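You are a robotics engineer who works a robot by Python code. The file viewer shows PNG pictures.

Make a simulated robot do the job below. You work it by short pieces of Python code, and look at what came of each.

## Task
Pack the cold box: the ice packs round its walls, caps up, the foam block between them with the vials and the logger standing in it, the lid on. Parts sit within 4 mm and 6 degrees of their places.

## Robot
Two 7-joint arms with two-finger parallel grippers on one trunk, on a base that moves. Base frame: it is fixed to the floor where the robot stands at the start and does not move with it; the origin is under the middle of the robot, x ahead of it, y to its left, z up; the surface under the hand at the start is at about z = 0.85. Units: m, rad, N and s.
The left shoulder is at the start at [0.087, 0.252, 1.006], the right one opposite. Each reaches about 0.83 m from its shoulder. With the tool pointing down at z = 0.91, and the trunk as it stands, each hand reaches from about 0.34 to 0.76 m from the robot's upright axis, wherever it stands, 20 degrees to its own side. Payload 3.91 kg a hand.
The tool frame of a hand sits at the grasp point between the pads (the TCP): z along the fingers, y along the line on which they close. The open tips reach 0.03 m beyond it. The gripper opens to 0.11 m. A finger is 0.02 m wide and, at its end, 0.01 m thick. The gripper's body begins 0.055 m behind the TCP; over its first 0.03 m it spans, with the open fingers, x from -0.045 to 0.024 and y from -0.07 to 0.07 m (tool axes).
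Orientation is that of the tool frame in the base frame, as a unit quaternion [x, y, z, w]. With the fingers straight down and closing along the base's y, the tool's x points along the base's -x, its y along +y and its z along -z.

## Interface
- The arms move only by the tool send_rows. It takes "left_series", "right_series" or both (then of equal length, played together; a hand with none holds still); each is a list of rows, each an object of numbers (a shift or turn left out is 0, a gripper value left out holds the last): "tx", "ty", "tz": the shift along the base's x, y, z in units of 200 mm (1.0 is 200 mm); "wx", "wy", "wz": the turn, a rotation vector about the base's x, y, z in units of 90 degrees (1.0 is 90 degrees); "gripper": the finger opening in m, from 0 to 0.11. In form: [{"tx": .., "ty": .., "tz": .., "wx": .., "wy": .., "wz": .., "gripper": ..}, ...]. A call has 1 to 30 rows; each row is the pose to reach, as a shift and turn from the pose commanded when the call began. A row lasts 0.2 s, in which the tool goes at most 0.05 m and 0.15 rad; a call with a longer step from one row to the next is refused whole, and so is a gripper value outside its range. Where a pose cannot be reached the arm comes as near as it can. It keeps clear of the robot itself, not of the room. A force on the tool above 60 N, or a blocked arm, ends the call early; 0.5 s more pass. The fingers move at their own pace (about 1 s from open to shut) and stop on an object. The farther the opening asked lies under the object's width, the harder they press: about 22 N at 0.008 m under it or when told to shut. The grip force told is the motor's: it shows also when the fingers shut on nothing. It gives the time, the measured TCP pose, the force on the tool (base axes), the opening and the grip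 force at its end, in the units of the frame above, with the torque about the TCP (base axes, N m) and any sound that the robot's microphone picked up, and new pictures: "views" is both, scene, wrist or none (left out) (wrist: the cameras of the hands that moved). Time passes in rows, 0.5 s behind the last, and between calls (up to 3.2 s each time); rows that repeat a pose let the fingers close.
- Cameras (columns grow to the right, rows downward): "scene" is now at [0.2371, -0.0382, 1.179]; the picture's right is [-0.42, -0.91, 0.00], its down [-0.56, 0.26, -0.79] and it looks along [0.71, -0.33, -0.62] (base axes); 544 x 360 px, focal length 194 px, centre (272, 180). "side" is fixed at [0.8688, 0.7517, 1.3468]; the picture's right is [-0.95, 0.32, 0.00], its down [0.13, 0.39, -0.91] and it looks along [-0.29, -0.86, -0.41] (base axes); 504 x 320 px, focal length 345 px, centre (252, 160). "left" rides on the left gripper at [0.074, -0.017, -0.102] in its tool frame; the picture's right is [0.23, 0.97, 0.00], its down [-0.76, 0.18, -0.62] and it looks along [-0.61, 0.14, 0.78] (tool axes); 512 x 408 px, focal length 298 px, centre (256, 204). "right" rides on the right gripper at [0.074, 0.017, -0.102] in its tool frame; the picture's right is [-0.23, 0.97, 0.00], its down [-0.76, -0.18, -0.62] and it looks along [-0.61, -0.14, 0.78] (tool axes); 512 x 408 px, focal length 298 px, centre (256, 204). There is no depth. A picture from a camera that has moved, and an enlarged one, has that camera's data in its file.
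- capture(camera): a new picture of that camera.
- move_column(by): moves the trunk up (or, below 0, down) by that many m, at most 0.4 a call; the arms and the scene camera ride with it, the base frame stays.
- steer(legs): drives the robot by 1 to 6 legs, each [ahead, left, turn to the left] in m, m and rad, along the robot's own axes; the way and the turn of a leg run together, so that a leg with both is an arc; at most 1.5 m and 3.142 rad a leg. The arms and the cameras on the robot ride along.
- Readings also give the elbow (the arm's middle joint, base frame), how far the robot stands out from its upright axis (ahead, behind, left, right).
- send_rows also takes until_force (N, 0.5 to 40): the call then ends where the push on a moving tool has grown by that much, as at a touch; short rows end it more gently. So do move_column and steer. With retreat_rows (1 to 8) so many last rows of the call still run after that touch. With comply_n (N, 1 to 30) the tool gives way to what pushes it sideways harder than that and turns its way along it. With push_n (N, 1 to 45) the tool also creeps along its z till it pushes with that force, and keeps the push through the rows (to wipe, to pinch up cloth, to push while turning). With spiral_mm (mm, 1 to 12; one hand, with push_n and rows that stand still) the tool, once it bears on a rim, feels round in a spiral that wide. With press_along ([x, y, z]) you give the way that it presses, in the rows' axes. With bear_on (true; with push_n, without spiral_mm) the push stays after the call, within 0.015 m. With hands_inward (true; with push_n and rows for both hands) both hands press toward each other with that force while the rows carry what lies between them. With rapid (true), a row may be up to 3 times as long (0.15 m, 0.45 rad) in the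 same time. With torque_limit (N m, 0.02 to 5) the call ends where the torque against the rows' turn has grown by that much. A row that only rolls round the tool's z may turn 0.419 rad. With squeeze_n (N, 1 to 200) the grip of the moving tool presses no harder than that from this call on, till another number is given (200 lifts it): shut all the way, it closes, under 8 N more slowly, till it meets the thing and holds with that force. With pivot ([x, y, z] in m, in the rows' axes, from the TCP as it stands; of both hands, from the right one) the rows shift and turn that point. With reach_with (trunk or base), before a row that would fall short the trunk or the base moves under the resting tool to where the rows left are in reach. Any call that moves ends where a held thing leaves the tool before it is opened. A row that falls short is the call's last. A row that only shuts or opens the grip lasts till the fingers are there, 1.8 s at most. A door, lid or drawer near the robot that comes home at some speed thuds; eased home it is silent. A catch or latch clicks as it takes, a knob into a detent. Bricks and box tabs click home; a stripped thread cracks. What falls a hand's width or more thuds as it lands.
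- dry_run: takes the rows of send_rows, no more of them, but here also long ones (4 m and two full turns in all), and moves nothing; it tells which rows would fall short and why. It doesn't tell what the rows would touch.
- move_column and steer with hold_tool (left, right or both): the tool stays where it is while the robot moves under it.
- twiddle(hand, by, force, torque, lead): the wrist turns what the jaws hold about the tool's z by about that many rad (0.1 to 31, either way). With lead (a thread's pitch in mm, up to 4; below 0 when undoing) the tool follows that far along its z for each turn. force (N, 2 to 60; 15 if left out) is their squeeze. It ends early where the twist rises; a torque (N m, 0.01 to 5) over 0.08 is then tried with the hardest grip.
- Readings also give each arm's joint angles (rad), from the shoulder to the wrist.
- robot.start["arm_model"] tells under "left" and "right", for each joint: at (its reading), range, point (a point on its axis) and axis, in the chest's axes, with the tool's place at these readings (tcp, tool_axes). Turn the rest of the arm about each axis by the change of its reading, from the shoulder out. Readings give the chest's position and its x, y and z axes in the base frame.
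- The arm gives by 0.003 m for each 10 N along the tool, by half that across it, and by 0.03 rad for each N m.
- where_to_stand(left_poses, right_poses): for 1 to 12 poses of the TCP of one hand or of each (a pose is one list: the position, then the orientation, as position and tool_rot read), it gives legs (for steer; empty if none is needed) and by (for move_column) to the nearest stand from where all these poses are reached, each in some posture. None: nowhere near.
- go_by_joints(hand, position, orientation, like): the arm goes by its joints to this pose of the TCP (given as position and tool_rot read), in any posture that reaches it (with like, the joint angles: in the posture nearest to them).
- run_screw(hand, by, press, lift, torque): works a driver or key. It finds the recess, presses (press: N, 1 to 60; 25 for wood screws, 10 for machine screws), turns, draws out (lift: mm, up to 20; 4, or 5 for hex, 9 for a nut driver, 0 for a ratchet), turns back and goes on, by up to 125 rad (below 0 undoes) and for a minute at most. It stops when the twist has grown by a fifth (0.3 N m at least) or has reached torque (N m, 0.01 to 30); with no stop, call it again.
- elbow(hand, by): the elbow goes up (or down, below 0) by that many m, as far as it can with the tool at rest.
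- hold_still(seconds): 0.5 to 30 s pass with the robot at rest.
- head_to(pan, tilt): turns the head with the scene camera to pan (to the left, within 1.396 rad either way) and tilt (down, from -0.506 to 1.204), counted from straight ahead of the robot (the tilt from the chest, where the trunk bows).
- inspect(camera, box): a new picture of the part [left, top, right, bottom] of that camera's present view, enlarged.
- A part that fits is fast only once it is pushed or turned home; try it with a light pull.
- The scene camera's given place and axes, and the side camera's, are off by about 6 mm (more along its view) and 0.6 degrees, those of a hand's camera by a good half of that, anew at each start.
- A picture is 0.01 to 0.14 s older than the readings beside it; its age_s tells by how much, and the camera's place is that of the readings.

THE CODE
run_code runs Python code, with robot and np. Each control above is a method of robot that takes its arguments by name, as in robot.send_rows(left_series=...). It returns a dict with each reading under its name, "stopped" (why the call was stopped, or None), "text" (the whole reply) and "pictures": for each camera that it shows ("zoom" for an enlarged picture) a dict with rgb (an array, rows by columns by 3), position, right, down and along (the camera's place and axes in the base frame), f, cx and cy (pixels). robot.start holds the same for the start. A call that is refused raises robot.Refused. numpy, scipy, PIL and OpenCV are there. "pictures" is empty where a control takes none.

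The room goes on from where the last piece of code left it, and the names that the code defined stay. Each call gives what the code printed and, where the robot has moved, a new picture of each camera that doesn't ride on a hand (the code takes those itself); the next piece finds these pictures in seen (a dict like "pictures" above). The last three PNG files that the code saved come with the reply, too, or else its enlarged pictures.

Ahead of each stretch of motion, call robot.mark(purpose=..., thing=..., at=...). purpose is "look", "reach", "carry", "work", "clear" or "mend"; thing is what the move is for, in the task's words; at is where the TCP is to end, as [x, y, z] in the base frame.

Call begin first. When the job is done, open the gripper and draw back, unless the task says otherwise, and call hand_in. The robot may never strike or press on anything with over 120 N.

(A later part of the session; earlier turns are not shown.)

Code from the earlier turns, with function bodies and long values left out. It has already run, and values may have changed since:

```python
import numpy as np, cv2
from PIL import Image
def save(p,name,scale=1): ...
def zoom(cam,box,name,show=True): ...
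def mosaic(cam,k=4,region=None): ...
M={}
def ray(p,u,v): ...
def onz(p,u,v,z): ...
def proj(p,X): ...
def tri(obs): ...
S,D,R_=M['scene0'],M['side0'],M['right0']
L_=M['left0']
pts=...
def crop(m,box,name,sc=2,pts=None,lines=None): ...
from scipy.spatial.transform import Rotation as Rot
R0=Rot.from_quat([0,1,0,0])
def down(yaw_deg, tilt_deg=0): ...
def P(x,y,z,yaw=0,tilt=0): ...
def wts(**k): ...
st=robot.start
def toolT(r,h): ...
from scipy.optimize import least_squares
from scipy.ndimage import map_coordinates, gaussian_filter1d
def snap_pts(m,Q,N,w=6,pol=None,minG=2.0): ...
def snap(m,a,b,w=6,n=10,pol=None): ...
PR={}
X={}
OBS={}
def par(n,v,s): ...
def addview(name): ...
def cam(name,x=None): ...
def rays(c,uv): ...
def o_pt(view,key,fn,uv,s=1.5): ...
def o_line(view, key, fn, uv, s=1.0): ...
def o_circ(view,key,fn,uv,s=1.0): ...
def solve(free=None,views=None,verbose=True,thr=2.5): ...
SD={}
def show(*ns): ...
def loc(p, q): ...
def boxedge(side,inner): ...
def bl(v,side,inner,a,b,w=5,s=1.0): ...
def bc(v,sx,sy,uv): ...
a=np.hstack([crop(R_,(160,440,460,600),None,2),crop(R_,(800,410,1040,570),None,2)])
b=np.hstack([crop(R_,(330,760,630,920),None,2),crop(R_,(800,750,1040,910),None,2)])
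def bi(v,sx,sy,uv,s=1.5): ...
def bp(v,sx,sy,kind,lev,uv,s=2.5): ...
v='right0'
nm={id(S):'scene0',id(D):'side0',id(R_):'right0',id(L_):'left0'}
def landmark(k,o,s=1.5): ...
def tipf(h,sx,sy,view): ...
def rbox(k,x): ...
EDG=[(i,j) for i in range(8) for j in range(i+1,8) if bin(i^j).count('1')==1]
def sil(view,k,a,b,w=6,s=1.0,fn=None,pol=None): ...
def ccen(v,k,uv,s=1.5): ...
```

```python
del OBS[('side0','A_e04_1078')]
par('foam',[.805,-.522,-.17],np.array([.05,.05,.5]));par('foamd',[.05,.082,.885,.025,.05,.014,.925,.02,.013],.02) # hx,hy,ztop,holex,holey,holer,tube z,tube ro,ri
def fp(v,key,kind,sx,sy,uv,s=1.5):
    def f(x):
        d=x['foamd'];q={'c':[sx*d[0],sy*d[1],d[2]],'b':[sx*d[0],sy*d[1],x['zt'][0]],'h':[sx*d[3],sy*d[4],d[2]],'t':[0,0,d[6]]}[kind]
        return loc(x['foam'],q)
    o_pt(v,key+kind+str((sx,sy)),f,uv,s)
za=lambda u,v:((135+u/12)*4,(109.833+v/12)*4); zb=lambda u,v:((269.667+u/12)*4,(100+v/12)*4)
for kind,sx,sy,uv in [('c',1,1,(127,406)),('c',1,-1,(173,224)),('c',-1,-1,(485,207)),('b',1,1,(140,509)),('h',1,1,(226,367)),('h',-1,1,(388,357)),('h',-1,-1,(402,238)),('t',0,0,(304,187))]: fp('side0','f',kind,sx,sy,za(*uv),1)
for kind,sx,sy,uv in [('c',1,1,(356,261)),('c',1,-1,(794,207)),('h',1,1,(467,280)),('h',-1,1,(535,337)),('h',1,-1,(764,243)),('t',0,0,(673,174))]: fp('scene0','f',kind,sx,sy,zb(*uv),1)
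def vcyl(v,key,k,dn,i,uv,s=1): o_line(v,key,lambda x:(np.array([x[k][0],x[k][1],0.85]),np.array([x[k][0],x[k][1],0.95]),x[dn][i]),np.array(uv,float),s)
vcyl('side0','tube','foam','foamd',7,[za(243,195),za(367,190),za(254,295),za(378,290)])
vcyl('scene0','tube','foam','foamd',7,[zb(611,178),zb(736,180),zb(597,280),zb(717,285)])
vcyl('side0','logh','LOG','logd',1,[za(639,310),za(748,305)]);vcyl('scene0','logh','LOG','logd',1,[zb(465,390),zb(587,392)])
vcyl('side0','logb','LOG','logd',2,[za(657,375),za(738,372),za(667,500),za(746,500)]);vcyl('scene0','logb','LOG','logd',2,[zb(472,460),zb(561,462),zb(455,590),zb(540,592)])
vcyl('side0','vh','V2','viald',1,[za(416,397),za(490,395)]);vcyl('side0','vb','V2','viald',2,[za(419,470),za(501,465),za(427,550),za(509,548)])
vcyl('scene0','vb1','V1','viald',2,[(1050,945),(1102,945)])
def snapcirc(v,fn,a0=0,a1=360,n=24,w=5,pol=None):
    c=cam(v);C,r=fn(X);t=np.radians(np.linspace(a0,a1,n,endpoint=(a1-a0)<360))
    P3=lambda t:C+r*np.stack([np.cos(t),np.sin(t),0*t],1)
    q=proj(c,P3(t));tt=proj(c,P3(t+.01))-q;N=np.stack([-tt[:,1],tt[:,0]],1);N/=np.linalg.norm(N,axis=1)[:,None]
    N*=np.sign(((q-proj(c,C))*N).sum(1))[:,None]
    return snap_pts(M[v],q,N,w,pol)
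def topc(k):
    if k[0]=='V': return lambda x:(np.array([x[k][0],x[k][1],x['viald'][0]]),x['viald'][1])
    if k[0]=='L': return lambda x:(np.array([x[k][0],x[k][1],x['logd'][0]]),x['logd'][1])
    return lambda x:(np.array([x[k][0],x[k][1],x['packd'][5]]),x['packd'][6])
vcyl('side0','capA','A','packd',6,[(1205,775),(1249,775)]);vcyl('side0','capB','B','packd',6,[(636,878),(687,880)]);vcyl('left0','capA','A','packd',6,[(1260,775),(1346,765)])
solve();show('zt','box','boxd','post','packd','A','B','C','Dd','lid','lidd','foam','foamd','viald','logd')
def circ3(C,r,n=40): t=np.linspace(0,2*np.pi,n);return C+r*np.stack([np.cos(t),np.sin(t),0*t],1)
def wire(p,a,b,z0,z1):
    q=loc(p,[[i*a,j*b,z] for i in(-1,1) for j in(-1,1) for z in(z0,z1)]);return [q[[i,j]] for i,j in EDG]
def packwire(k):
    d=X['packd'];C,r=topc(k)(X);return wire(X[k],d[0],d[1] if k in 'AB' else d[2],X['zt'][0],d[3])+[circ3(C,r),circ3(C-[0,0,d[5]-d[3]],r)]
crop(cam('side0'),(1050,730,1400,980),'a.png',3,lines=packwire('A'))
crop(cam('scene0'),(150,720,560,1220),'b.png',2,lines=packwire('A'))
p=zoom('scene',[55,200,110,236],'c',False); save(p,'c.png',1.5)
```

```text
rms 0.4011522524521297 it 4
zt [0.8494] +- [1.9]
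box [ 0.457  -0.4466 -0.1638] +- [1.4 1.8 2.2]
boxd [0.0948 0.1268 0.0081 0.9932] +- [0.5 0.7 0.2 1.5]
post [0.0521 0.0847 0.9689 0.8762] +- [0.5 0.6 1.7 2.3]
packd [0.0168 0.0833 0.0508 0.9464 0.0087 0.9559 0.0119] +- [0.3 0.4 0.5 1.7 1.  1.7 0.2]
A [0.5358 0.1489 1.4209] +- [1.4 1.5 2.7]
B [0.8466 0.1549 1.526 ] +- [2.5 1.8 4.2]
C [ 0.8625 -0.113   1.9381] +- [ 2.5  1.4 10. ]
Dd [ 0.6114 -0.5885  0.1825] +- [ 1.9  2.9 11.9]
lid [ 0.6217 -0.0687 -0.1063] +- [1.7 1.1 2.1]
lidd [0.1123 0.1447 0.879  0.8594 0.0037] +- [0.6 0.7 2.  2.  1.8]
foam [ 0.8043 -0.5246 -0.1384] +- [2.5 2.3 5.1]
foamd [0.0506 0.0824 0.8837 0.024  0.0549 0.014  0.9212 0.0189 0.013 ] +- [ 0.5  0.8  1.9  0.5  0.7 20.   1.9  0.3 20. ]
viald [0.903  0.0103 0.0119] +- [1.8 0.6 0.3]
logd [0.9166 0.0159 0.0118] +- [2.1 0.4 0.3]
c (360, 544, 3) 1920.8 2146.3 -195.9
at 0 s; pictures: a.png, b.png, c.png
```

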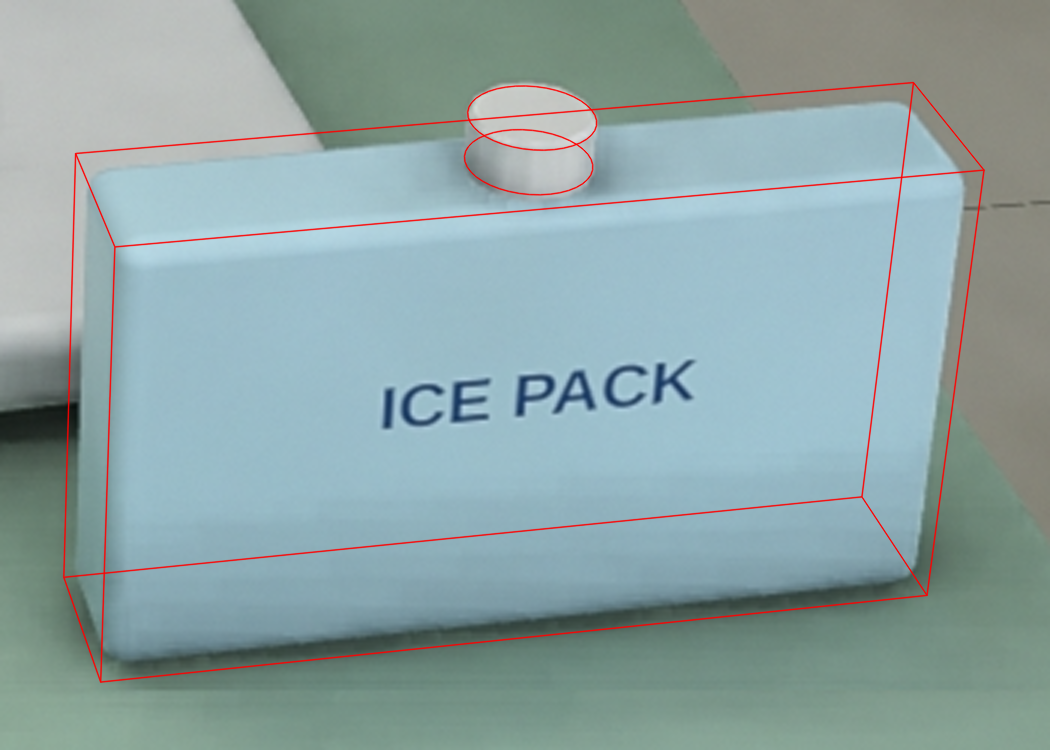

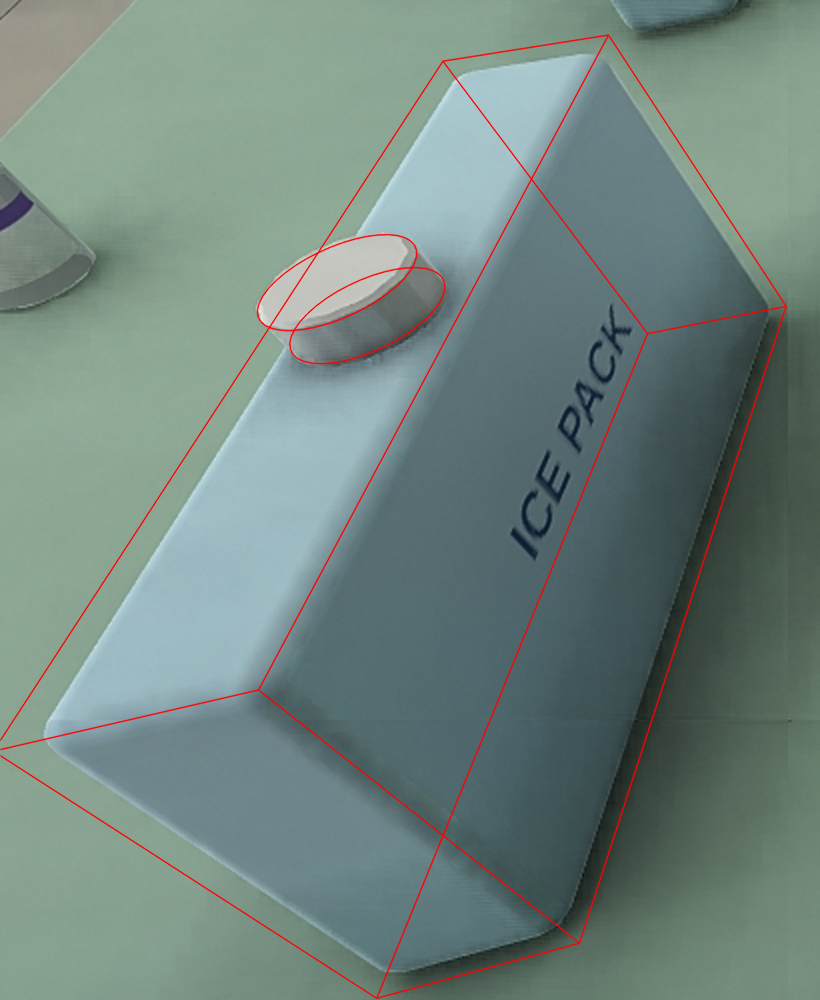

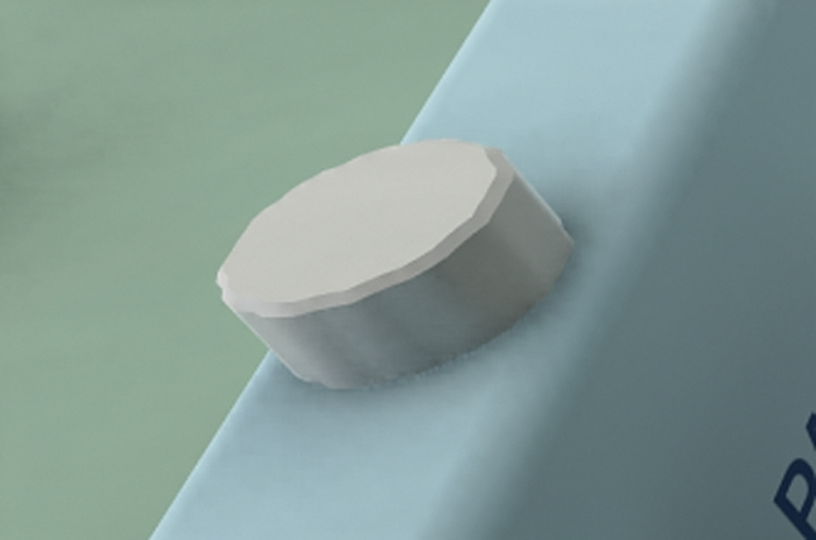

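```python
AM={h:{k:np.array(v) for k,v in st['arm_model'][h].items()} for h in('left','right')}
def fk(h,q):
    m=AM[h];Rm=np.eye(3);t=np.zeros(3);pts=[];ax=[]
    for i in range(7):
        p=Rm@m['point'][i]+t;a=Rm@m['axis'][i];pts.append(p);ax.append(a)
        Ri=cv2.Rodrigues(a*(q[i]-m['at'][i]))[0];Rm=Ri@Rm;t=Ri@(t-p)+p
    return Rm@m['tcp']+t,Rm@m['tool_axes'].T,np.array(pts),np.array(ax)
def chestT(bx,by,hd,dz=0,pitch=0.618,cx=0.07):
    Rz=Rot.from_euler('z',hd,degrees=True).as_matrix();return np.array([bx,by,0])+Rz@[cx,0,1.017+dz],Rz@Rot.from_euler('y',pitch).as_matrix()
def ik(h,ch,p,Rt,q0,it=80):
    m=AM[h];lo,hi=m['range'].T;pc=ch[1].T@(np.array(p)-ch[0]);Rc=ch[1].T@Rt.as_matrix();q=np.array(q0,float)
    for k in range(it):
        P_,Rm,pts,ax=fk(h,q);e=np.r_[pc-P_,0.3*cv2.Rodrigues(Rc@Rm.T)[0].ravel()]
        J=np.vstack([np.cross(ax,P_-pts).T,0.3*ax.T]);Ji=J.T@np.linalg.inv(J@J.T+1e-4*np.eye(6))
        g=0.02*(1/(q-lo+.1)**2-1/(hi-q+.1)**2)*(k<it-10);g=np.clip(g,-.1,.1)
        dq=Ji@e+(np.eye(7)-Ji@J)@g;dq*=min(1,.25/np.abs(dq).max());q=np.clip(q+dq,lo,hi)
    return q,np.linalg.norm(e),np.minimum(q-lo,hi-q).min(),ch[0]+ch[1]@pts[3]
def test(ch,lst):
    qs={h:np.array(cur[h+'_joint angles']) for h in('left','right')}
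    for n,h,p,yaw in lst:
        q,e,mg,el=ik(h,ch,p,down(*np.atleast_1d(yaw)),qs[h]);
        if e<.003: qs[h]=q
        print(f'{n:8s}{h:6s} err {e*1000:5.1f} marg {mg:.2f}',q.round(2),'el',el.round(2))
cur=st
lst=[('A','left',(.536,.149,.977),-98.6),('Aup','left',(.536,.05,1.13),-80),('far^','left',(.526,-.458,1.14),-9.4),('far','left',(.526,-.458,1.0),-9.4),('B','left',(.847,.155,.977),-92.6),('near^','left',(.388,-.435,1.14),-9.4),('near','left',(.388,-.435,1.0),-9.4),
('C','left',(.8625,-.113,.977),-69),('lft^','left',(.474,-.346,1.14),-99.4),('lft','left',(.474,-.346,1.0),-99.4),
('foam','left',(.804,-.525,.925),-8),('foam','left',(.804,-.525,.925),-98),('V4','left',(.979,.156,.92),0),('V3','left',(.712,.306,.92),0),('V2','left',(.776,-.384,.92),-40),('lid','left',(.62,-.069,.92),-96),
('Dd','right',(.611,-.5885,.977),10.4),('rt^','right',(.44,-.547,1.14),-99.4),('rt','right',(.44,-.547,1.0),-99.4),('rt^','right',(.44,-.547,1.14),80.6),('rt','right',(.44,-.547,1.0),80.6),('foam','right',(.804,-.525,.925),-8),('V2','right',(.776,-.384,.92),0),('LOG','right',(.7035,-.40,.93),0),('V1','right',(.4326,-.12,.92),0),('lid','right',(.62,-.069,.92),-96),('lid','right',(.62,-.069,.92),84)]
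test(chestT(.14,-.16,-35,.13,.45),lst)
```

```text
A       left   err  27.3 marg 0.00 [ 1.55  2.57 -1.33  2.51  1.77 -1.23 -1.1 ] el [0.29 0.3  1.26]
Aup     left   err   0.0 marg 0.02 [ 1.57  2.19 -0.46  2.5   2.32 -1.76 -0.26] el [0.39 0.31 1.24]
far^    left   err 195.7 marg 0.00 [-0.6   2.57  1.47  1.59  2.08 -1.57  1.82] el [ 0.66 -0.02  1.28]
far     left   err 189.3 marg 0.00 [-0.87  2.57  1.42  1.74  1.8  -1.44  1.94] el [ 0.68 -0.04  1.21]
B       left   err   0.0 marg 0.45 [ 0.97  1.68 -0.55  1.46  1.67 -1.56 -1.17] el [0.56 0.26 1.17]
near^   left   err   0.0 marg 0.39 [ 2.52  0.   -1.46  1.68  2.08 -1.62  2.16] el [ 0.58 -0.19  1.3 ]
near    left   err   0.0 marg 0.40 [ 2.26 -0.   -1.61  1.84  1.79 -1.47  2.28] el [ 0.6  -0.22  1.22]
C       left   err   0.0 marg 0.37 [ 2.06  1.09 -1.55  1.45  1.58 -1.64 -0.23] el [0.67 0.12 1.15]
lft^    left   err   0.0 marg 0.35 [ 2.5   0.37 -1.46  1.95  2.09 -1.66  0.5 ] el [ 0.64 -0.09  1.29]
lft     left   err   0.0 marg 0.39 [ 2.24  0.38 -1.61  2.12  1.76 -1.5   0.61] el [ 0.67 -0.11  1.21]
foam    left   err  42.7 marg 0.09 [ 1.98 -0.19 -1.6   0.12  1.59 -1.51  0.79] el [ 0.6  -0.24  1.13]
foam    left   err  42.1 marg 0.13 [ 1.98 -0.17 -1.54  0.16  1.53 -1.5  -0.76] el [ 0.6  -0.23  1.12]
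V4      left   err   0.3 marg 0.15 [ 1.91  0.95 -1.23  0.19  1.32 -1.55 -0.16] el [0.68 0.08 1.12]
V3      left   err   0.0 marg 0.43 [ 1.32  2.14 -1.42  1.68  1.91 -1.1   0.1 ] el [0.43 0.3  1.24]
V2      left   err   0.0 marg 0.47 [ 1.96  0.44 -1.56  1.17  1.53 -1.54  0.65] el [ 0.68 -0.09  1.12]
lid     left   err   0.0 marg 0.06 [ 1.48  1.5  -1.13  2.46  1.47 -1.54 -0.12] el [0.59 0.24 1.12]
Dd      right  err 171.3 marg 0.00 [-0.95  2.57  1.37  1.28 -1.37  1.47 -2.97] el [ 0.22 -0.71  1.18]
rt^     right  err  10.2 marg 0.00 [-0.3   2.57  1.11  1.83 -0.9   1.45 -0.95] el [ 0.15 -0.67  1.35]
rt      right  err   4.9 marg 0.00 [-0.53  2.57  1.02  2.   -1.18  1.2  -0.8 ] el [ 0.18 -0.69  1.29]
rt^     right  err 251.5 marg 0.00 [-1.06  2.57  2.1   1.81 -1.34  2.01 -3.  ] el [ 0.22 -0.71  1.17]
rt      right  err 249.7 marg 0.00 [-0.97  2.47  1.55  2.   -1.43  1.59 -3.  ] el [ 0.19 -0.73  1.18]
foam    right  err 482.6 marg 0.00 [-1.1   2.57  1.41  0.88 -1.45  1.46 -2.6 ] el [ 0.22 -0.71  1.14]
V2      right  err 489.9 marg 0.00 [-1.1   2.57  1.44  1.2  -1.5   1.44 -2.36] el [ 0.22 -0.71  1.14]
LOG     right  err 388.3 marg 0.00 [-1.07  2.57  1.43  1.35 -1.49  1.43 -2.34] el [ 0.22 -0.71  1.15]
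V1      right  err 440.6 marg 0.00 [-0.47  2.57  1.29  2.3  -1.49  0.75 -1.2 ] el [ 0.17 -0.68  1.32]
lid     right  err 622.2 marg 0.00 [-0.25  2.57  0.87  2.01 -0.8   0.22 -0.24] el [ 0.14 -0.67  1.35]
lid     right  err 597.9 marg 0.00 [-1.09  2.57  1.47  1.88 -1.6   1.43 -2.78] el [ 0.22 -0.71  1.15]
at 0 s; pictures: none, as the robot has not moved
```

```python
from scipy.interpolate import PchipInterpolator
CMD={h:[toolT(st,h)[0].copy(),0.0] for h in('left','right')}   # commanded position, yaw (tool down)
GR={'left':0.11,'right':0.11}
def plan(wps,h='left',v=0.2,w=38,blend=0.04,ramp=0.5,grip=None,hold=0):
    # wps: list of (x,y,z,yaw); corners are rounded; speed ramps in and out
    Wp=np.array([list(CMD[h][0])+[CMD[h][1]]]+[list(a) for a in wps],float)
    dt=np.maximum(np.linalg.norm(np.diff(Wp[:,:3],axis=0),axis=1)/v,np.abs(np.diff(Wp[:,3]))/w)+1e-6
    T=np.r_[0,np.cumsum(dt)];n=max(1,int(np.ceil((T[-1]+ramp)/0.2)));T*=(n*0.2-ramp)/T[-1]
    ts=np.arange(1,n+1)*0.2;u=np.linspace(-ramp,0,41);k=np.sin(np.linspace(0,np.pi,41))**0.5;k=np.nan_to_num(k);k/=k.sum()
    path=np.array([[k@np.interp(t+u,T,Wp[:,j]) for j in range(4)] for t in ts]);path[-1]=Wp[-1]
    path=np.vstack([path]+[path[-1:]]*hold)
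    rows=[]
    for i,q in enumerate(path):
        d=(q[:3]-Wp[0,:3])/0.2;r=dict(tx=float(d[0]),ty=float(d[1]),tz=float(d[2]),wz=float((q[3]-Wp[0,3])/90))
        if grip is not None:
            g,fr=grip if isinstance(grip,tuple) else (grip,0)
            if i>=fr*len(path): r['gripper']=float(g)
        rows.append(r)
    return rows,path
LOGS=[]
def yawtilt(q):
    Rr=Rot.from_quat(q)*R0.inv();m=Rr.as_matrix();return np.degrees(np.arctan2(m[1,0]-m[0,1],m[0,0]+m[1,1])),np.degrees(m[:2,2])
def rep(r,h='left'):
    global cur;cur=r;LOGS.append((r,CMD[h][0].copy(),CMD[h][1]));y,t=yawtilt(r[h+'_tool_rot'])
    print('t',r['time'],'stop',r['stopped'],'pos',r[h+'_position'],'-cmd',((np.array(r[h+'_position'])-CMD[h][0])*1000).round(1),'yaw %.2f/%.2f'%(y,CMD[h][1]),'tilt',t.round(2),'\n  F',r[h+'_force'],'T',r[h+'_wrist_torque'],'open',r[h+'_opening'],r[h+'_finger_force'],'q',r[h+'_joint angles'],'el',r[h+'_elbow'])
    ex={k:v for k,v in r.items() if k not in st}
    if ex: print('  ',ex)
def dry(wps,h='left',**k):
    rows,path=plan(wps,h,**k);print(len(rows),'rows:',robot.dry_run(**{h+'_series':rows})['text'])
def go(wps,h='left',opts={},**k):
    rows,path=plan(wps,h,**k);r=robot.send_rows(**{h+'_series':rows},**opts)
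    CMD[h]=[path[-1,:3].copy(),path[-1,3]];rep(r,h)
    if r['stopped']: print('STOPPED:',r['text'][:600])
    return r
def mark(p,t,at): robot.mark(purpose=p,thing=t,at=[round(float(a),4) for a in at[:3]])
test(chestT(0,0,0),[('A^','left',(.536,.149,1.01),-98.6),('A','left',(.536,.149,.977),-98.6)])
test(chestT(.168,-.10,-60,.15,.45),[('near^','left',(.388,-.435,1.14),-189.4),('near','left',(.388,-.435,1.0),-189.4),('B','left',(.847,.155,.977),-92.6),('far^','left',(.526,-.458,1.14),-9.4),('far','left',(.526,-.458,1.0),-9.4),
('C','left',(.8625,-.113,.977),-69),('lft^','left',(.474,-.346,1.14),-99.4),('lft','left',(.474,-.346,1.0),-99.4),('Dd','left',(.611,-.5885,.977),-169.6),('Dd^','left',(.611,-.5885,1.14),-169.6),('rt','left',(.44,-.547,1.0),-99.4),
('foam','left',(.804,-.525,.925),-98),('V4','left',(.979,.156,.92),0),('V3','left',(.712,.306,.92),0),('V2','left',(.776,-.384,.92),-40)])
dry([(.536,.149,1.04,-92),(.5358,.1489,1.005,-98.6)],grip=0.045)
```

```text
A^      left   err   0.0 marg 0.14 [ 2.5   0.52 -1.43  1.54  1.85 -1.87 -0.64] el [0.37 0.39 1.1 ]
A       left   err   0.0 marg 0.23 [ 2.49  0.55 -1.5   1.6   1.84 -1.78 -0.63] el [0.37 0.4  1.1 ]
near^   left   err   0.0 marg 0.37 [ 2.46  0.32 -1.5   1.89  2.03 -1.63 -0.66] el [ 0.64 -0.27  1.3 ]
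near    left   err   0.0 marg 0.48 [ 2.19  0.33 -1.64  2.03  1.71 -1.49 -0.56] el [ 0.66 -0.29  1.21]
B       left   err   0.0 marg 0.23 [ 1.48  2.34 -1.5   1.71  1.91 -1.2  -1.24] el [0.57 0.23 1.27]
far^    left   err  21.1 marg 0.00 [-0.45  2.57  1.22  1.77  2.14 -1.49  2.  ] el [ 0.68 -0.18  1.33]
far     left   err   0.0 marg 0.47 [ 2.16  0.61 -1.65  1.91  1.68 -1.54  2.17] el [ 0.72 -0.22  1.2 ]
C       left   err   0.0 marg 0.61 [ 1.26  1.84 -0.96  1.84  1.71 -1.4  -0.11] el [0.7  0.14 1.21]
lft^    left   err   0.0 marg 0.31 [ 2.45  0.7  -1.44  2.2   2.08 -1.7   0.86] el [ 0.72 -0.17  1.28]
lft     left   err   0.0 marg 0.16 [ 2.19  0.72 -1.62  2.36  1.7  -1.52  0.94] el [ 0.73 -0.18  1.2 ]
Dd      left   err   0.0 marg 0.45 [ 2.06  0.36 -1.62  1.16  1.62 -1.56 -1.11] el [ 0.67 -0.29  1.17]
Dd^     left   err   0.0 marg 0.23 [ 2.34  0.28 -1.61  0.98  1.8  -1.78 -1.19] el [ 0.64 -0.29  1.26]
rt      left   err   0.0 marg 0.48 [ 2.15  0.24 -1.65  1.56  1.7  -1.53  0.62] el [ 0.64 -0.31  1.2 ]
foam    left   err   0.0 marg 0.47 [ 1.91  0.56 -1.47  0.87  1.47 -1.54 -0.35] el [ 0.71 -0.23  1.13]
V4      left   err   0.0 marg 0.69 [ 1.41  1.88 -1.51  1.02  2.02 -1.23  0.11] el [0.68 0.16 1.2 ]
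V3      left   err   8.6 marg 0.00 [ 1.33  2.57 -2.01  1.75  2.22 -0.77 -0.21] el [0.5  0.24 1.32]
V2      left   err   0.0 marg 0.46 [ 1.8   1.05 -1.41  1.63  1.46 -1.55  0.92] el [ 0.76 -0.08  1.12]
16 rows: every row is in reach
at 0 s; pictures: scene, side
```

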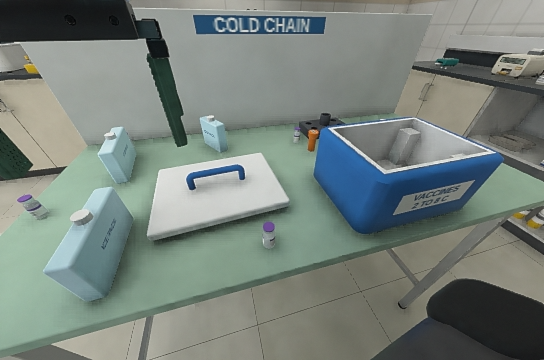

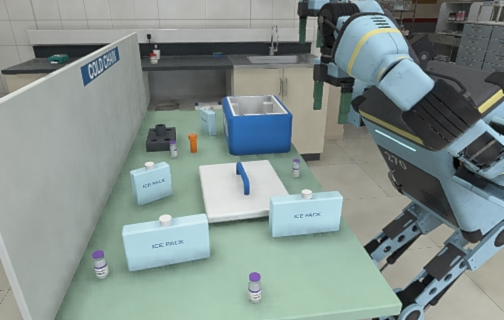

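```python
mark('reach','ice pack',(.5358,.1489,.977))
r=go([(.5358,.1489,1.04,-92),(.5358,.1489,1.003,-98.6)],grip=0.045,w=39)
def shot(c,name,k=4,region=None):
    M[name]=mosaic(c,k,region);addview(name);M[name]['rd']=cur;M[name]['cmd']=(CMD['left'][0].copy(),CMD['left'][1]);return M[name]
shot('left','l1');shot('scene','s1',4,(0,90,136,320));shot('side','d1',4,(252,80,378,240))
p,Rr=toolT(cur,'left');m=M['l1'];print(Rr.inv().apply(m['position']-p),Rr.inv().apply(m['right']),Rr.inv().apply(m['down']),Rr.inv().apply(m['along']))
crop(cam('l1'),(0,0,2048,1200),'a.png',.7,lines=packwire('A'))
crop(cam('s1'),(0,600,544,1220),'b.png',1.3,lines=packwire('A'))
crop(cam('d1'),(1050,600,1400,960),'c.png',2,lines=packwire('A'))
```

```text
t 3.6 stop None pos [0.5363, 0.1489, 1.0023] -cmd [ 0.5  0.  -0.7] yaw -98.44/-98.60 tilt [0.41 0.05] 
  F [0.0, -0.3, 0.7] T [0.0, 0.04, 0.0] open 0.0444 0.0 q [2.536, 0.531, -1.503, 1.553, 1.878, -1.815, -0.648] el [0.3673, 0.3947, 1.1099]
   {"left joints allow a turn about the tool's z of": [2.269, -3.84]}
[ 0.074  -0.0148 -0.1011] [0.2258 0.9742 0.0002] [-0.7627  0.1769 -0.6223] [-0.6062  0.1404  0.7828]
at 4 s; pictures: scene, side, a.png, b.png, c.png
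```

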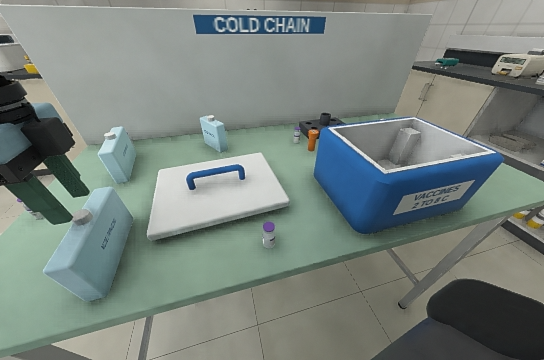

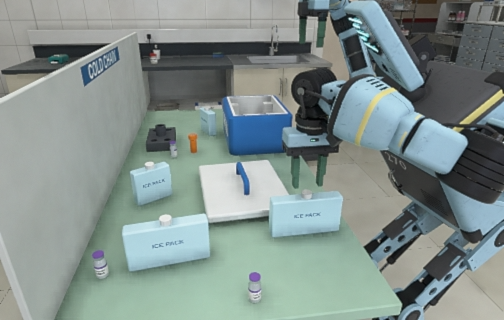

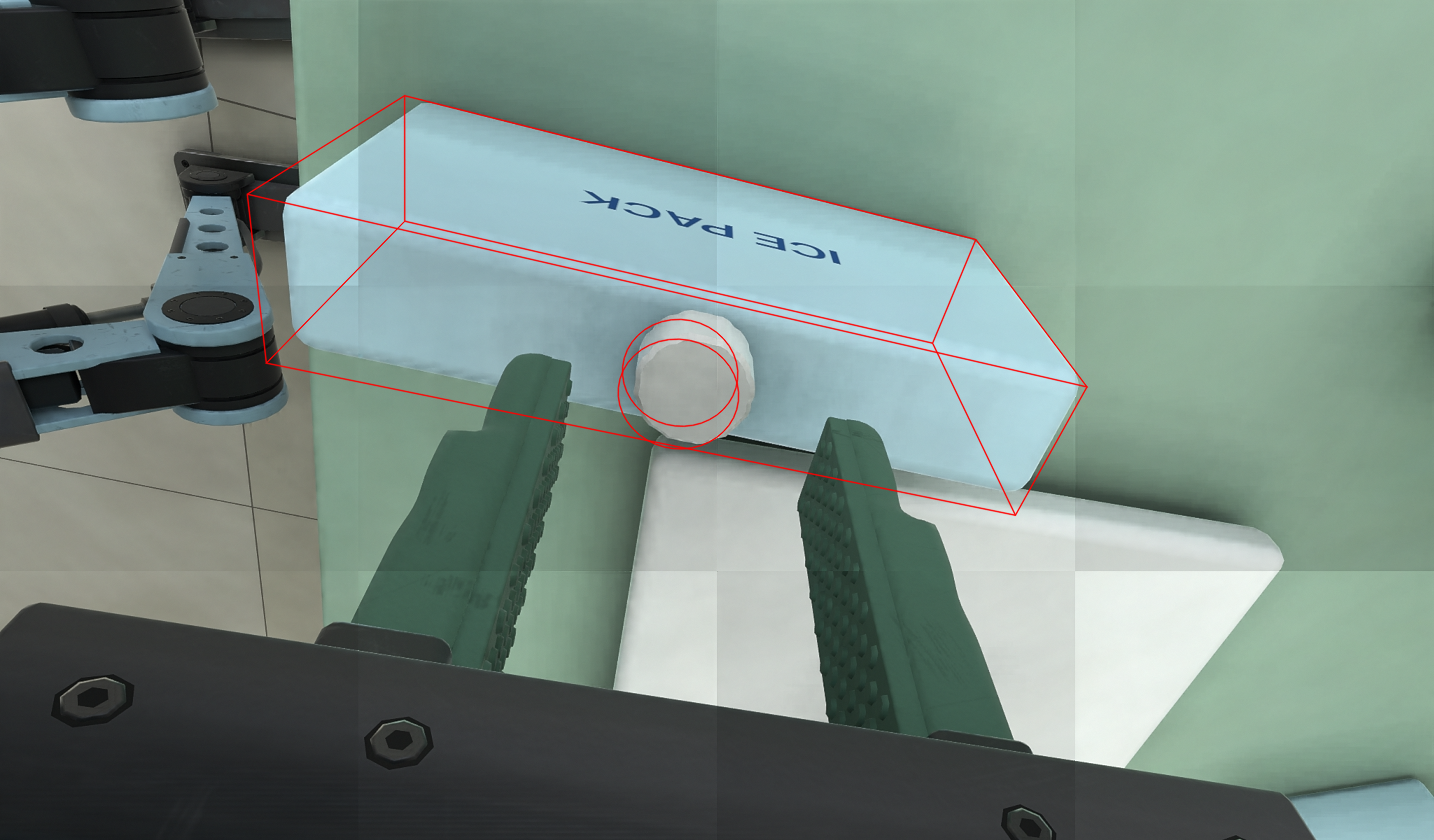

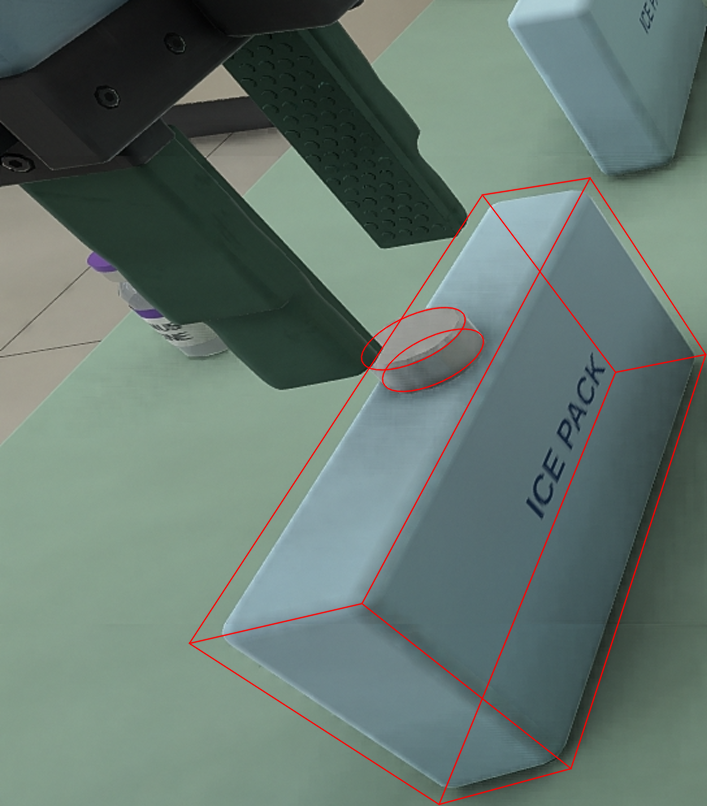

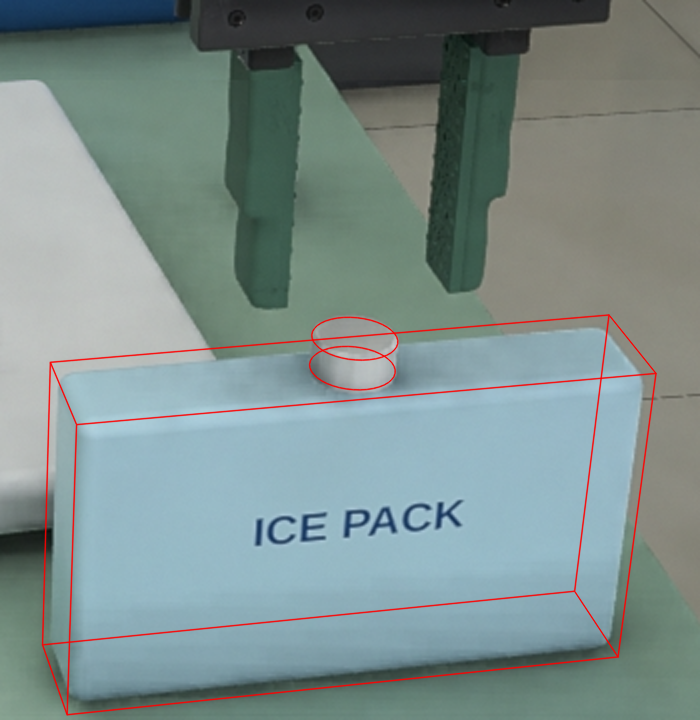

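```python
MP=np.array([.074,-.017,-.102]);MR=Rot.from_matrix(np.array([[0.227,0.974,0],[-0.7622,0.1777,-0.6225],[-0.6063,0.1413,0.7826]]).T)
def fuse(name,rd):
    m=M[name];p,Rr=toolT(rd,'left');Rc=Rot.from_matrix(np.stack([m['right'],m['down'],m['along']],1))*MR.inv()
    Rm=Rot.concatenate([Rr,Rc]).mean();pc=m['position']-Rm.apply(MP);m['tp']=(p+pc)/2;m['tR']=Rm.as_matrix();m['op']=rd['left_opening'];m['pc']=pc
    if 'cmd' in m: print(name,'tcp-cmd',((p-m['cmd'][0])*1000).round(1),'cam-cmd',((pc-m['cmd'][0])*1000).round(1),'cam yaw,tilt',yawtilt(Rc.as_quat()))
def tool(name,x=None):
    x=x or X;m=M[name];v=x['v_'+name];return m['tp']+v[:3],cv2.Rodrigues(v[3:6].copy())[0]@m['tR']
cam_old=cam;MRm=MR.as_matrix()
def cam(name,x=None):
    x=x or X;m=M[name]
    if m['cam']!='left': return cam_old(name,x)
    e=x['cam_left'];p,Rt=tool(name,x);B=Rt@MRm@cv2.Rodrigues(e[3:6].copy())[0]
    return dict(position=p+Rt@(MP+MRm@e[:3]),right=B[:,0],down=B[:,1],along=B[:,2],f=m['f']*(1+e[6]),cx=m['cx'],cy=m['cy'],rgb=m['rgb'])
fuse('left0',st);fuse('l1',cur)
def shot(c,name,k=4,region=None):
    if c=='left' and region is None: region=(0,0,512,300)
    M[name]=mosaic(c,k,region);addview(name);M[name]['rd']=cur;M[name]['cmd']=(CMD['left'][0].copy(),CMD['left'][1])
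    if c=='left': fuse(name,cur)
    return M[name]
def tipl(lv,sx,sy):
    def f(x):
        p,Rt=tool(lv,x);return p+Rt@[sx*x['fing'][0],sy*(x['fing'][1]-.055+M[lv]['op']/2),x['fing'][2]]
    return f
for (sx,sy),uv in zip([(1,-1),(-1,-1),(1,1),(-1,1)],[(535,458),(539,603),(1423,644),(1364,764)]): o_pt('left0','tip%d%d'%(sx,sy),tipl('left0',sx,sy),uv,2)
o_pt('scene0','tipa',tipl('left0',1,-1),(710,589),3);o_pt('scene0','tipb',tipl('left0',-1,1),(134,659),3);o_pt('scene0','tipc',tipl('left0',1,1),(78,713),4)
u=lambda a,b:(a/.7,b/.7)
o_pt('l1','t1',tipl('l1',1,-1),u(571,361),2.5);o_pt('l1','t2',tipl('l1',1,1),u(829,416),2);o_pt('l1','t3',tipl('l1',-1,1),u(798,503),2)
print(M['s1']['position'],M['s1']['along'],S['position'],S['along'])
s_=lambda a,b:(a/1.3,600+b/1.3); d_=lambda a,b:(1050+a/2,600+b/2)
o_pt('scene0','t4',tipl('l1',1,1),s_(381,249),2);o_pt('scene0','t5',tipl('l1',-1,1),s_(459,236),2)
o_pt('side0','t4',tipl('l1',1,1),d_(288,307),2);o_pt('side0','t5',tipl('l1',1,-1),d_(447,294),2);o_pt('side0','t6',tipl('l1',-1,-1),d_(426,260),2)
for e in [((440,106),(960,236)),((985,255),(1068,368)),((1072,397),(1030,475)),((900,470),(1005,489)),((315,348),(490,384)),((284,220),(293,325)),((295,193),(415,108))]: sil('l1','A',u(*e[0]),u(*e[1]),w=7)
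for e in [((1040,491),(1245,525)),((1275,578),(1135,755)),((651,465),(616,675))]: sil('l1','lid',u(*e[0]),u(*e[1]),w=7)
ccen('l1','A',u(695,386),2); vcyl('l1','capA','A','packd',6,[u(635,380),u(755,385)],2)
solve();show('cam_left','cam_scene','cam_side','v_l1','v_left0','fing','zt','packd','A','box','boxd','post','lidd');print(tool('l1')[0],CMD['left'])
crop(cam('l1'),(350,100,1600,800),'a.png',1,lines=packwire('A'))
```

```text
l1 tcp-cmd [ 0.5  0.  -0.7] cam-cmd [ 2.6 -0.3 -1.6] cam yaw,tilt (np.float64(-98.50894857763446), array([0.4207, 0.0307]))
[ 0.2371 -0.0381  1.1785] [ 0.7128 -0.3301 -0.6188] [ 0.2371 -0.0382  1.179 ] [ 0.7128 -0.3301 -0.6188]
rms 0.44605225050588265 it 4
 bad ('scene0', 'tipc') [ 2.5 -0.7]
cam_left [ 0.0034  0.0009 -0.0026 -0.006   0.0052  0.0046  0.0007] +- [0.3 0.6 0.9 1.6 1.7 1.4 1.6]
cam_scene [-0.0049  0.0025 -0.0073 -0.0029  0.0058  0.0014 -0.0006] +- [1.1 1.2 1.2 1.8 2.1 1.9 1.5]
cam_side [ 0.0017  0.002   0.0033 -0.0049 -0.0006 -0.0041 -0.0007] +- [1.8 1.3 2.9 0.9 1.9 1.1 1.9]
v_l1 [-0.0002  0.      0.      0.0004 -0.0005  0.    ] +- [0.6 0.6 0.5 1.3 1.3 1.2]
v_left0 [ 0.      0.      0.0002  0.0003 -0.0007 -0.0005] +- [0.5 0.5 0.5 1.3 1.3 1.2]
fing [0.0098 0.056  0.03  ] +- [0.1 0.2 0.9]
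zt [0.8489] +- [1.2]
packd [0.0166 0.0833 0.0504 0.9447 0.0071 0.9542 0.012 ] +- [0.2 0.3 0.4 1.1 0.7 1.1 0.1]
A [0.537  0.1497 1.4216] +- [0.6 0.6 1.9]
box [ 0.4576 -0.4478 -0.1637] +- [1.  1.4 2. ]
boxd [0.0951 0.1272 0.0082 0.9924] +- [0.3 0.5 0.2 1.1]
post [0.0523 0.085  0.968  0.875 ] +- [0.5 0.5 1.3 1.8]
lidd [0.1128 0.1454 0.8779 0.8579 0.0045] +- [0.4 0.5 1.4 1.4 1.4]
[0.5371 0.1488 1.0019] [array([0.5358, 0.1489, 1.003 ]), np.float64(-98.6)]
at 4 s; pictures: a.png
```

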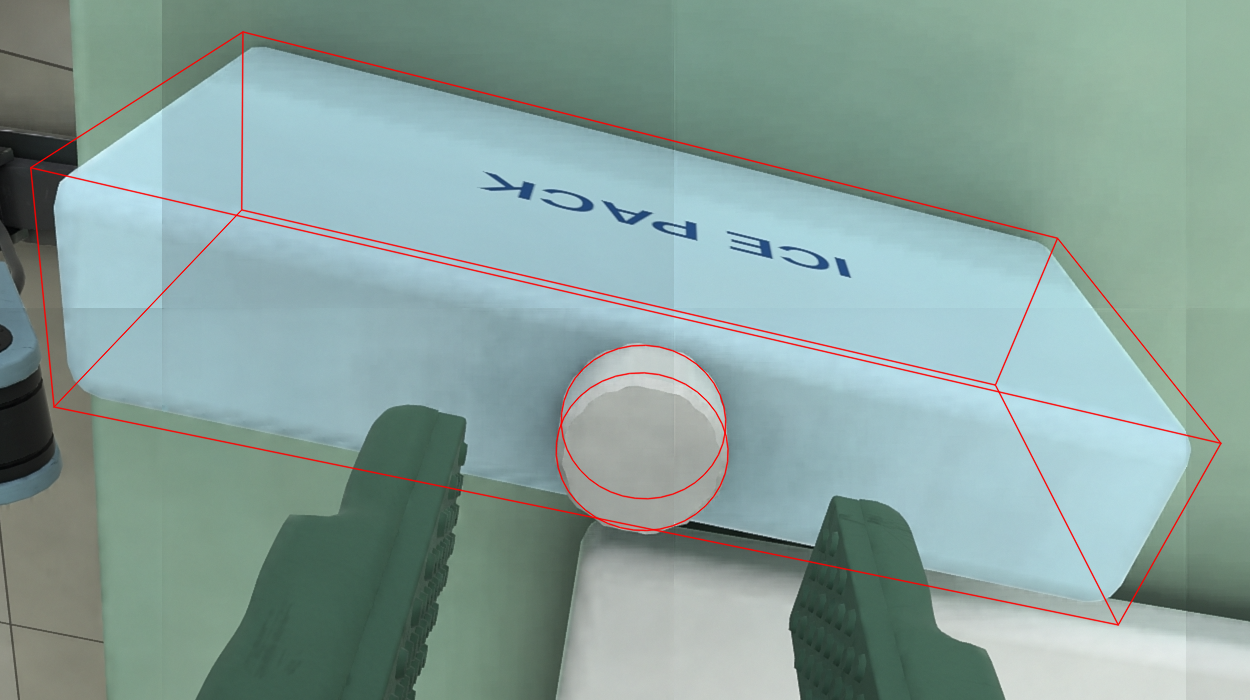

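```python
def grasp(wps,g=0.0,pre=None,opts={},**k):
    rows,path=plan(wps,'left',grip=pre,**k);last=dict(rows[-1]);last['gripper']=g;rows+=[last,dict(last)]
    r=robot.send_rows(left_series=rows,**opts);CMD['left']=[path[-1,:3].copy(),path[-1,3]];rep(r)
    if r['stopped']: print('STOPPED:',r['text'][:600])
    return r
def rel(dx=0,dy=0,dz=0,dyaw=0): c=CMD['left'];return (c[0][0]+dx,c[0][1]+dy,c[0][2]+dz,c[1]+dyaw)
r=grasp([rel(0,.0009,-.0263)],v=0.06)
if not r['stopped'] and 0.018<r['left_opening']<0.027:
    mark('carry','ice pack',(.389,-.436,1.0))
    r=go([rel(dz=.03)],v=0.06,hold=2)
shot('left','l2');shot('scene','s2',4,(0,90,136,320));shot('side','d2',4,(252,80,378,240))
crop(cam('l2'),(350,100,1600,900),'a.png',.8)
Image.fromarray(np.hstack([crop(cam('s2'),(0,520,544,1240),None,1),crop(cam('d2'),(1050,600,1400,960),None,2)])).save('b.png')
```

```text
t 5.5 stop None pos [0.537, 0.1475, 0.9767] -cmd [ 1.2 -2.3  0. ] yaw -98.44/-98.60 tilt [ 0.32 -0.02] 
  F [0.1, -0.2, -0.7] T [-0.01, 0.0, -0.01] open 0.0237 22.4 q [2.492, 0.55, -1.511, 1.599, 1.845, -1.778, -0.634] el [0.3704, 0.4022, 1.0947]
   {'left_mean force': [-0.8, -0.69, -0.1], 'right_mean force': [0.04, 0.64, -0.17], "left joints allow a turn about the tool's z of": [2.269, -3.84]}
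t 7.2 stop None pos [0.5365, 0.1498, 1.0067] -cmd [ 0.7 -0.   0. ] yaw -98.44/-98.60 tilt [ 0.32 -0.02] 
  F [-0.1, -0.5, -4.1] T [0.01, -0.01, -0.02] open 0.0237 22.1 q [2.545, 0.532, -1.504, 1.55, 1.885, -1.82, -0.651] el [0.3684, 0.3961, 1.114]
   {'left_mean force': [0.02, -0.12, -4.29], 'right_mean force': [-0.33, 0.01, -0.11], "left joints allow a turn about the tool's z of": [2.269, -3.84]}
l2 tcp-cmd [ 0.7 -0.   0. ] cam-cmd [ 0.8 -0.2 -0.8] cam yaw,tilt (np.float64(-98.30147452995564), array([0.3368, 0.0656]))
at 7 s; pictures: scene, side, a.png, b.png
```

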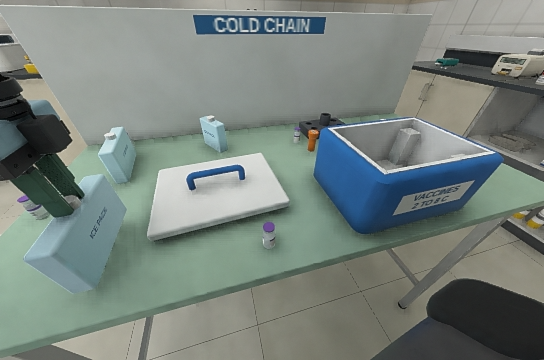

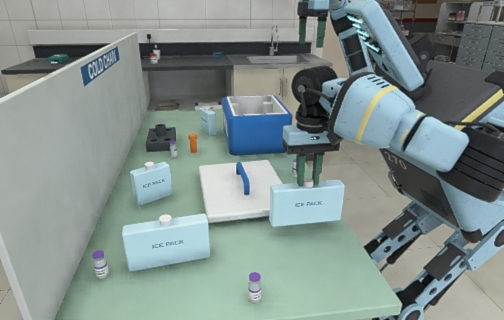

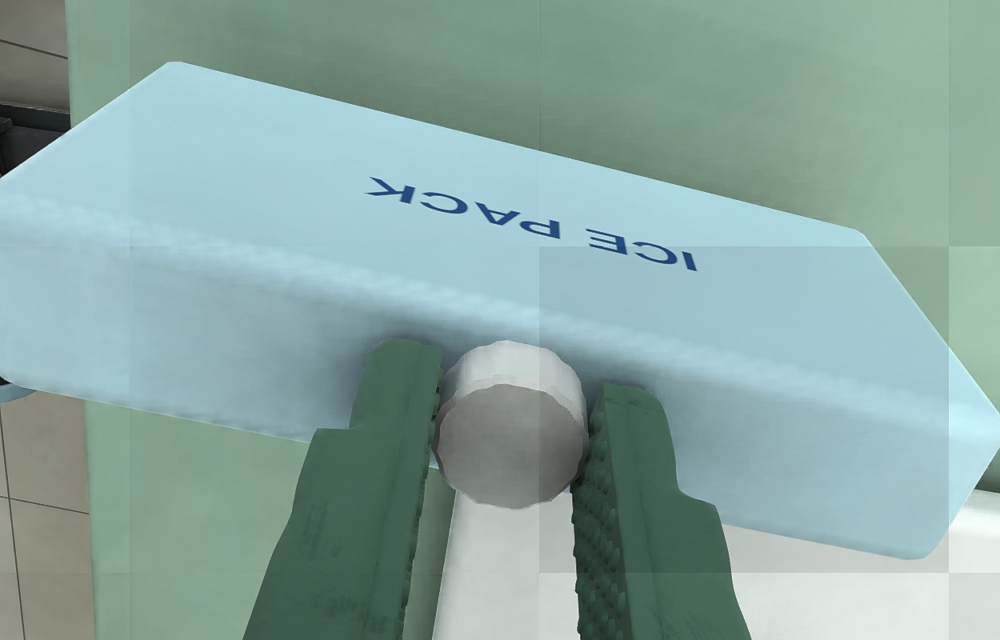

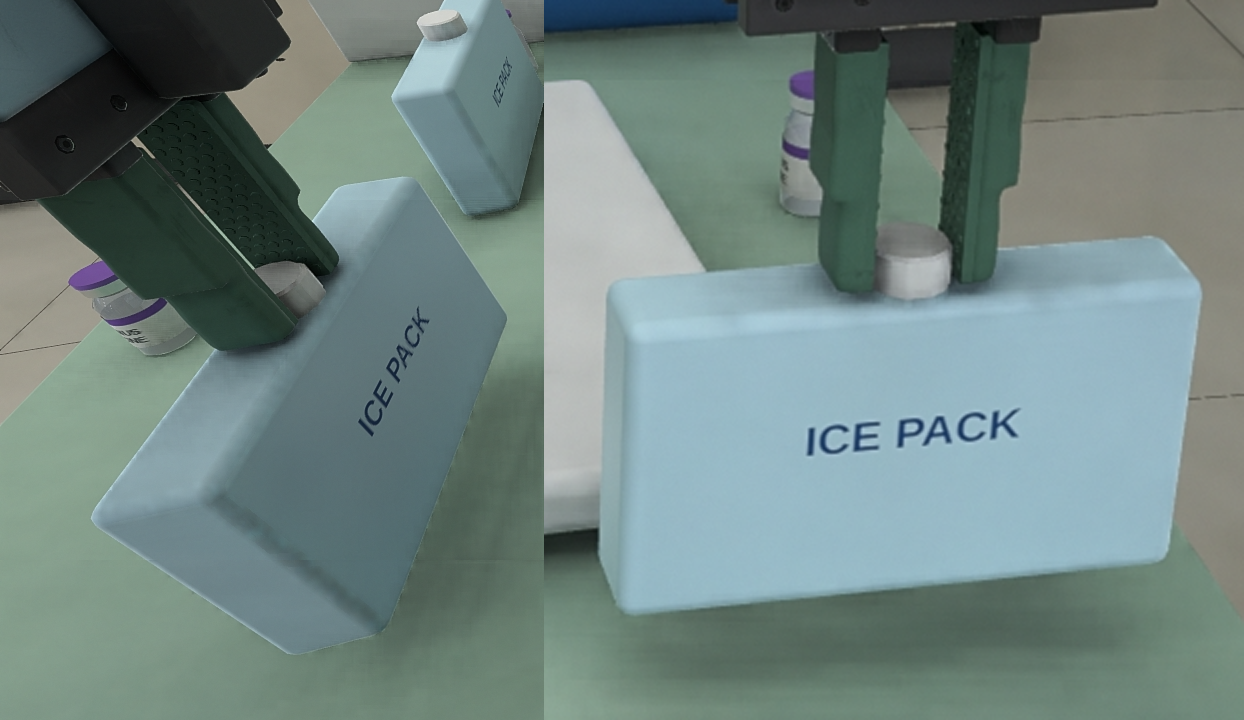

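```python
r=robot.move_column(by=0.14);CMD['left'][0][2]+=0.14;rep(r);print(r['text'])
```

```text
t 9.4 stop None pos [0.5359, 0.1494, 1.1435] -cmd [ 0.1 -0.4 -3.2] yaw -98.35/-98.60 tilt [ 0.15 -0.17] 
  F [-0.4, -0.5, -4.7] T [-0.03, 0.0, 0.01] open 0.0237 22.0 q [2.194, 0.452, -1.22, 1.436, 1.672, -2.011, -0.684] el [0.366, 0.3745, 1.2033]
time: 9.4
left_position: [0.5359, 0.1494, 1.1435]
left_tool_rot: [0.757, 0.654, 0.0, -0.002]
left_force: [-0.4, -0.5, -4.7]
left_wrist_torque: [-0.03, 0.0, 0.01]
left_opening: 0.0237
left_finger_force: 22.0
left_joint angles: [2.194, 0.452, -1.22, 1.436, 1.672, -2.011, -0.684]
left_elbow: [0.366, 0.3745, 1.2033]
right_position: [0.3326, -0.2764, 1.3892]
right_tool_rot: [0.0, 1.0, 0.002, -0.001]
right_force: [-0.1, 0.2, 0.1]
right_wrist_torque: [0.01, -0.01, -0.02]
right_opening: 0.1097
right_finger_force: 0.1
right_joint angles: [0.377, 2.538, 0.798, 1.477, -0.522, 2.007, -2.51]
right_elbow: [0.106, -0.4232, 1.4237]
trunk travel left (down, up): [-0.405, 0.109]
robot x, y, heading: [0.0009, 0.0017, -0.003]
stands out: [0.595, 0.289, 0.449, 0.504]
chest position: [0.0453, 0.0, 1.1496]
chest axes: [[0.896, 0.0, -0.4441], [0.0, 1.0, -0.0001], [0.4441, 0.0001, 0.896]]
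head pan, tilt: [-0.433, 0.667]
at 9 s; pictures: scene, side
```

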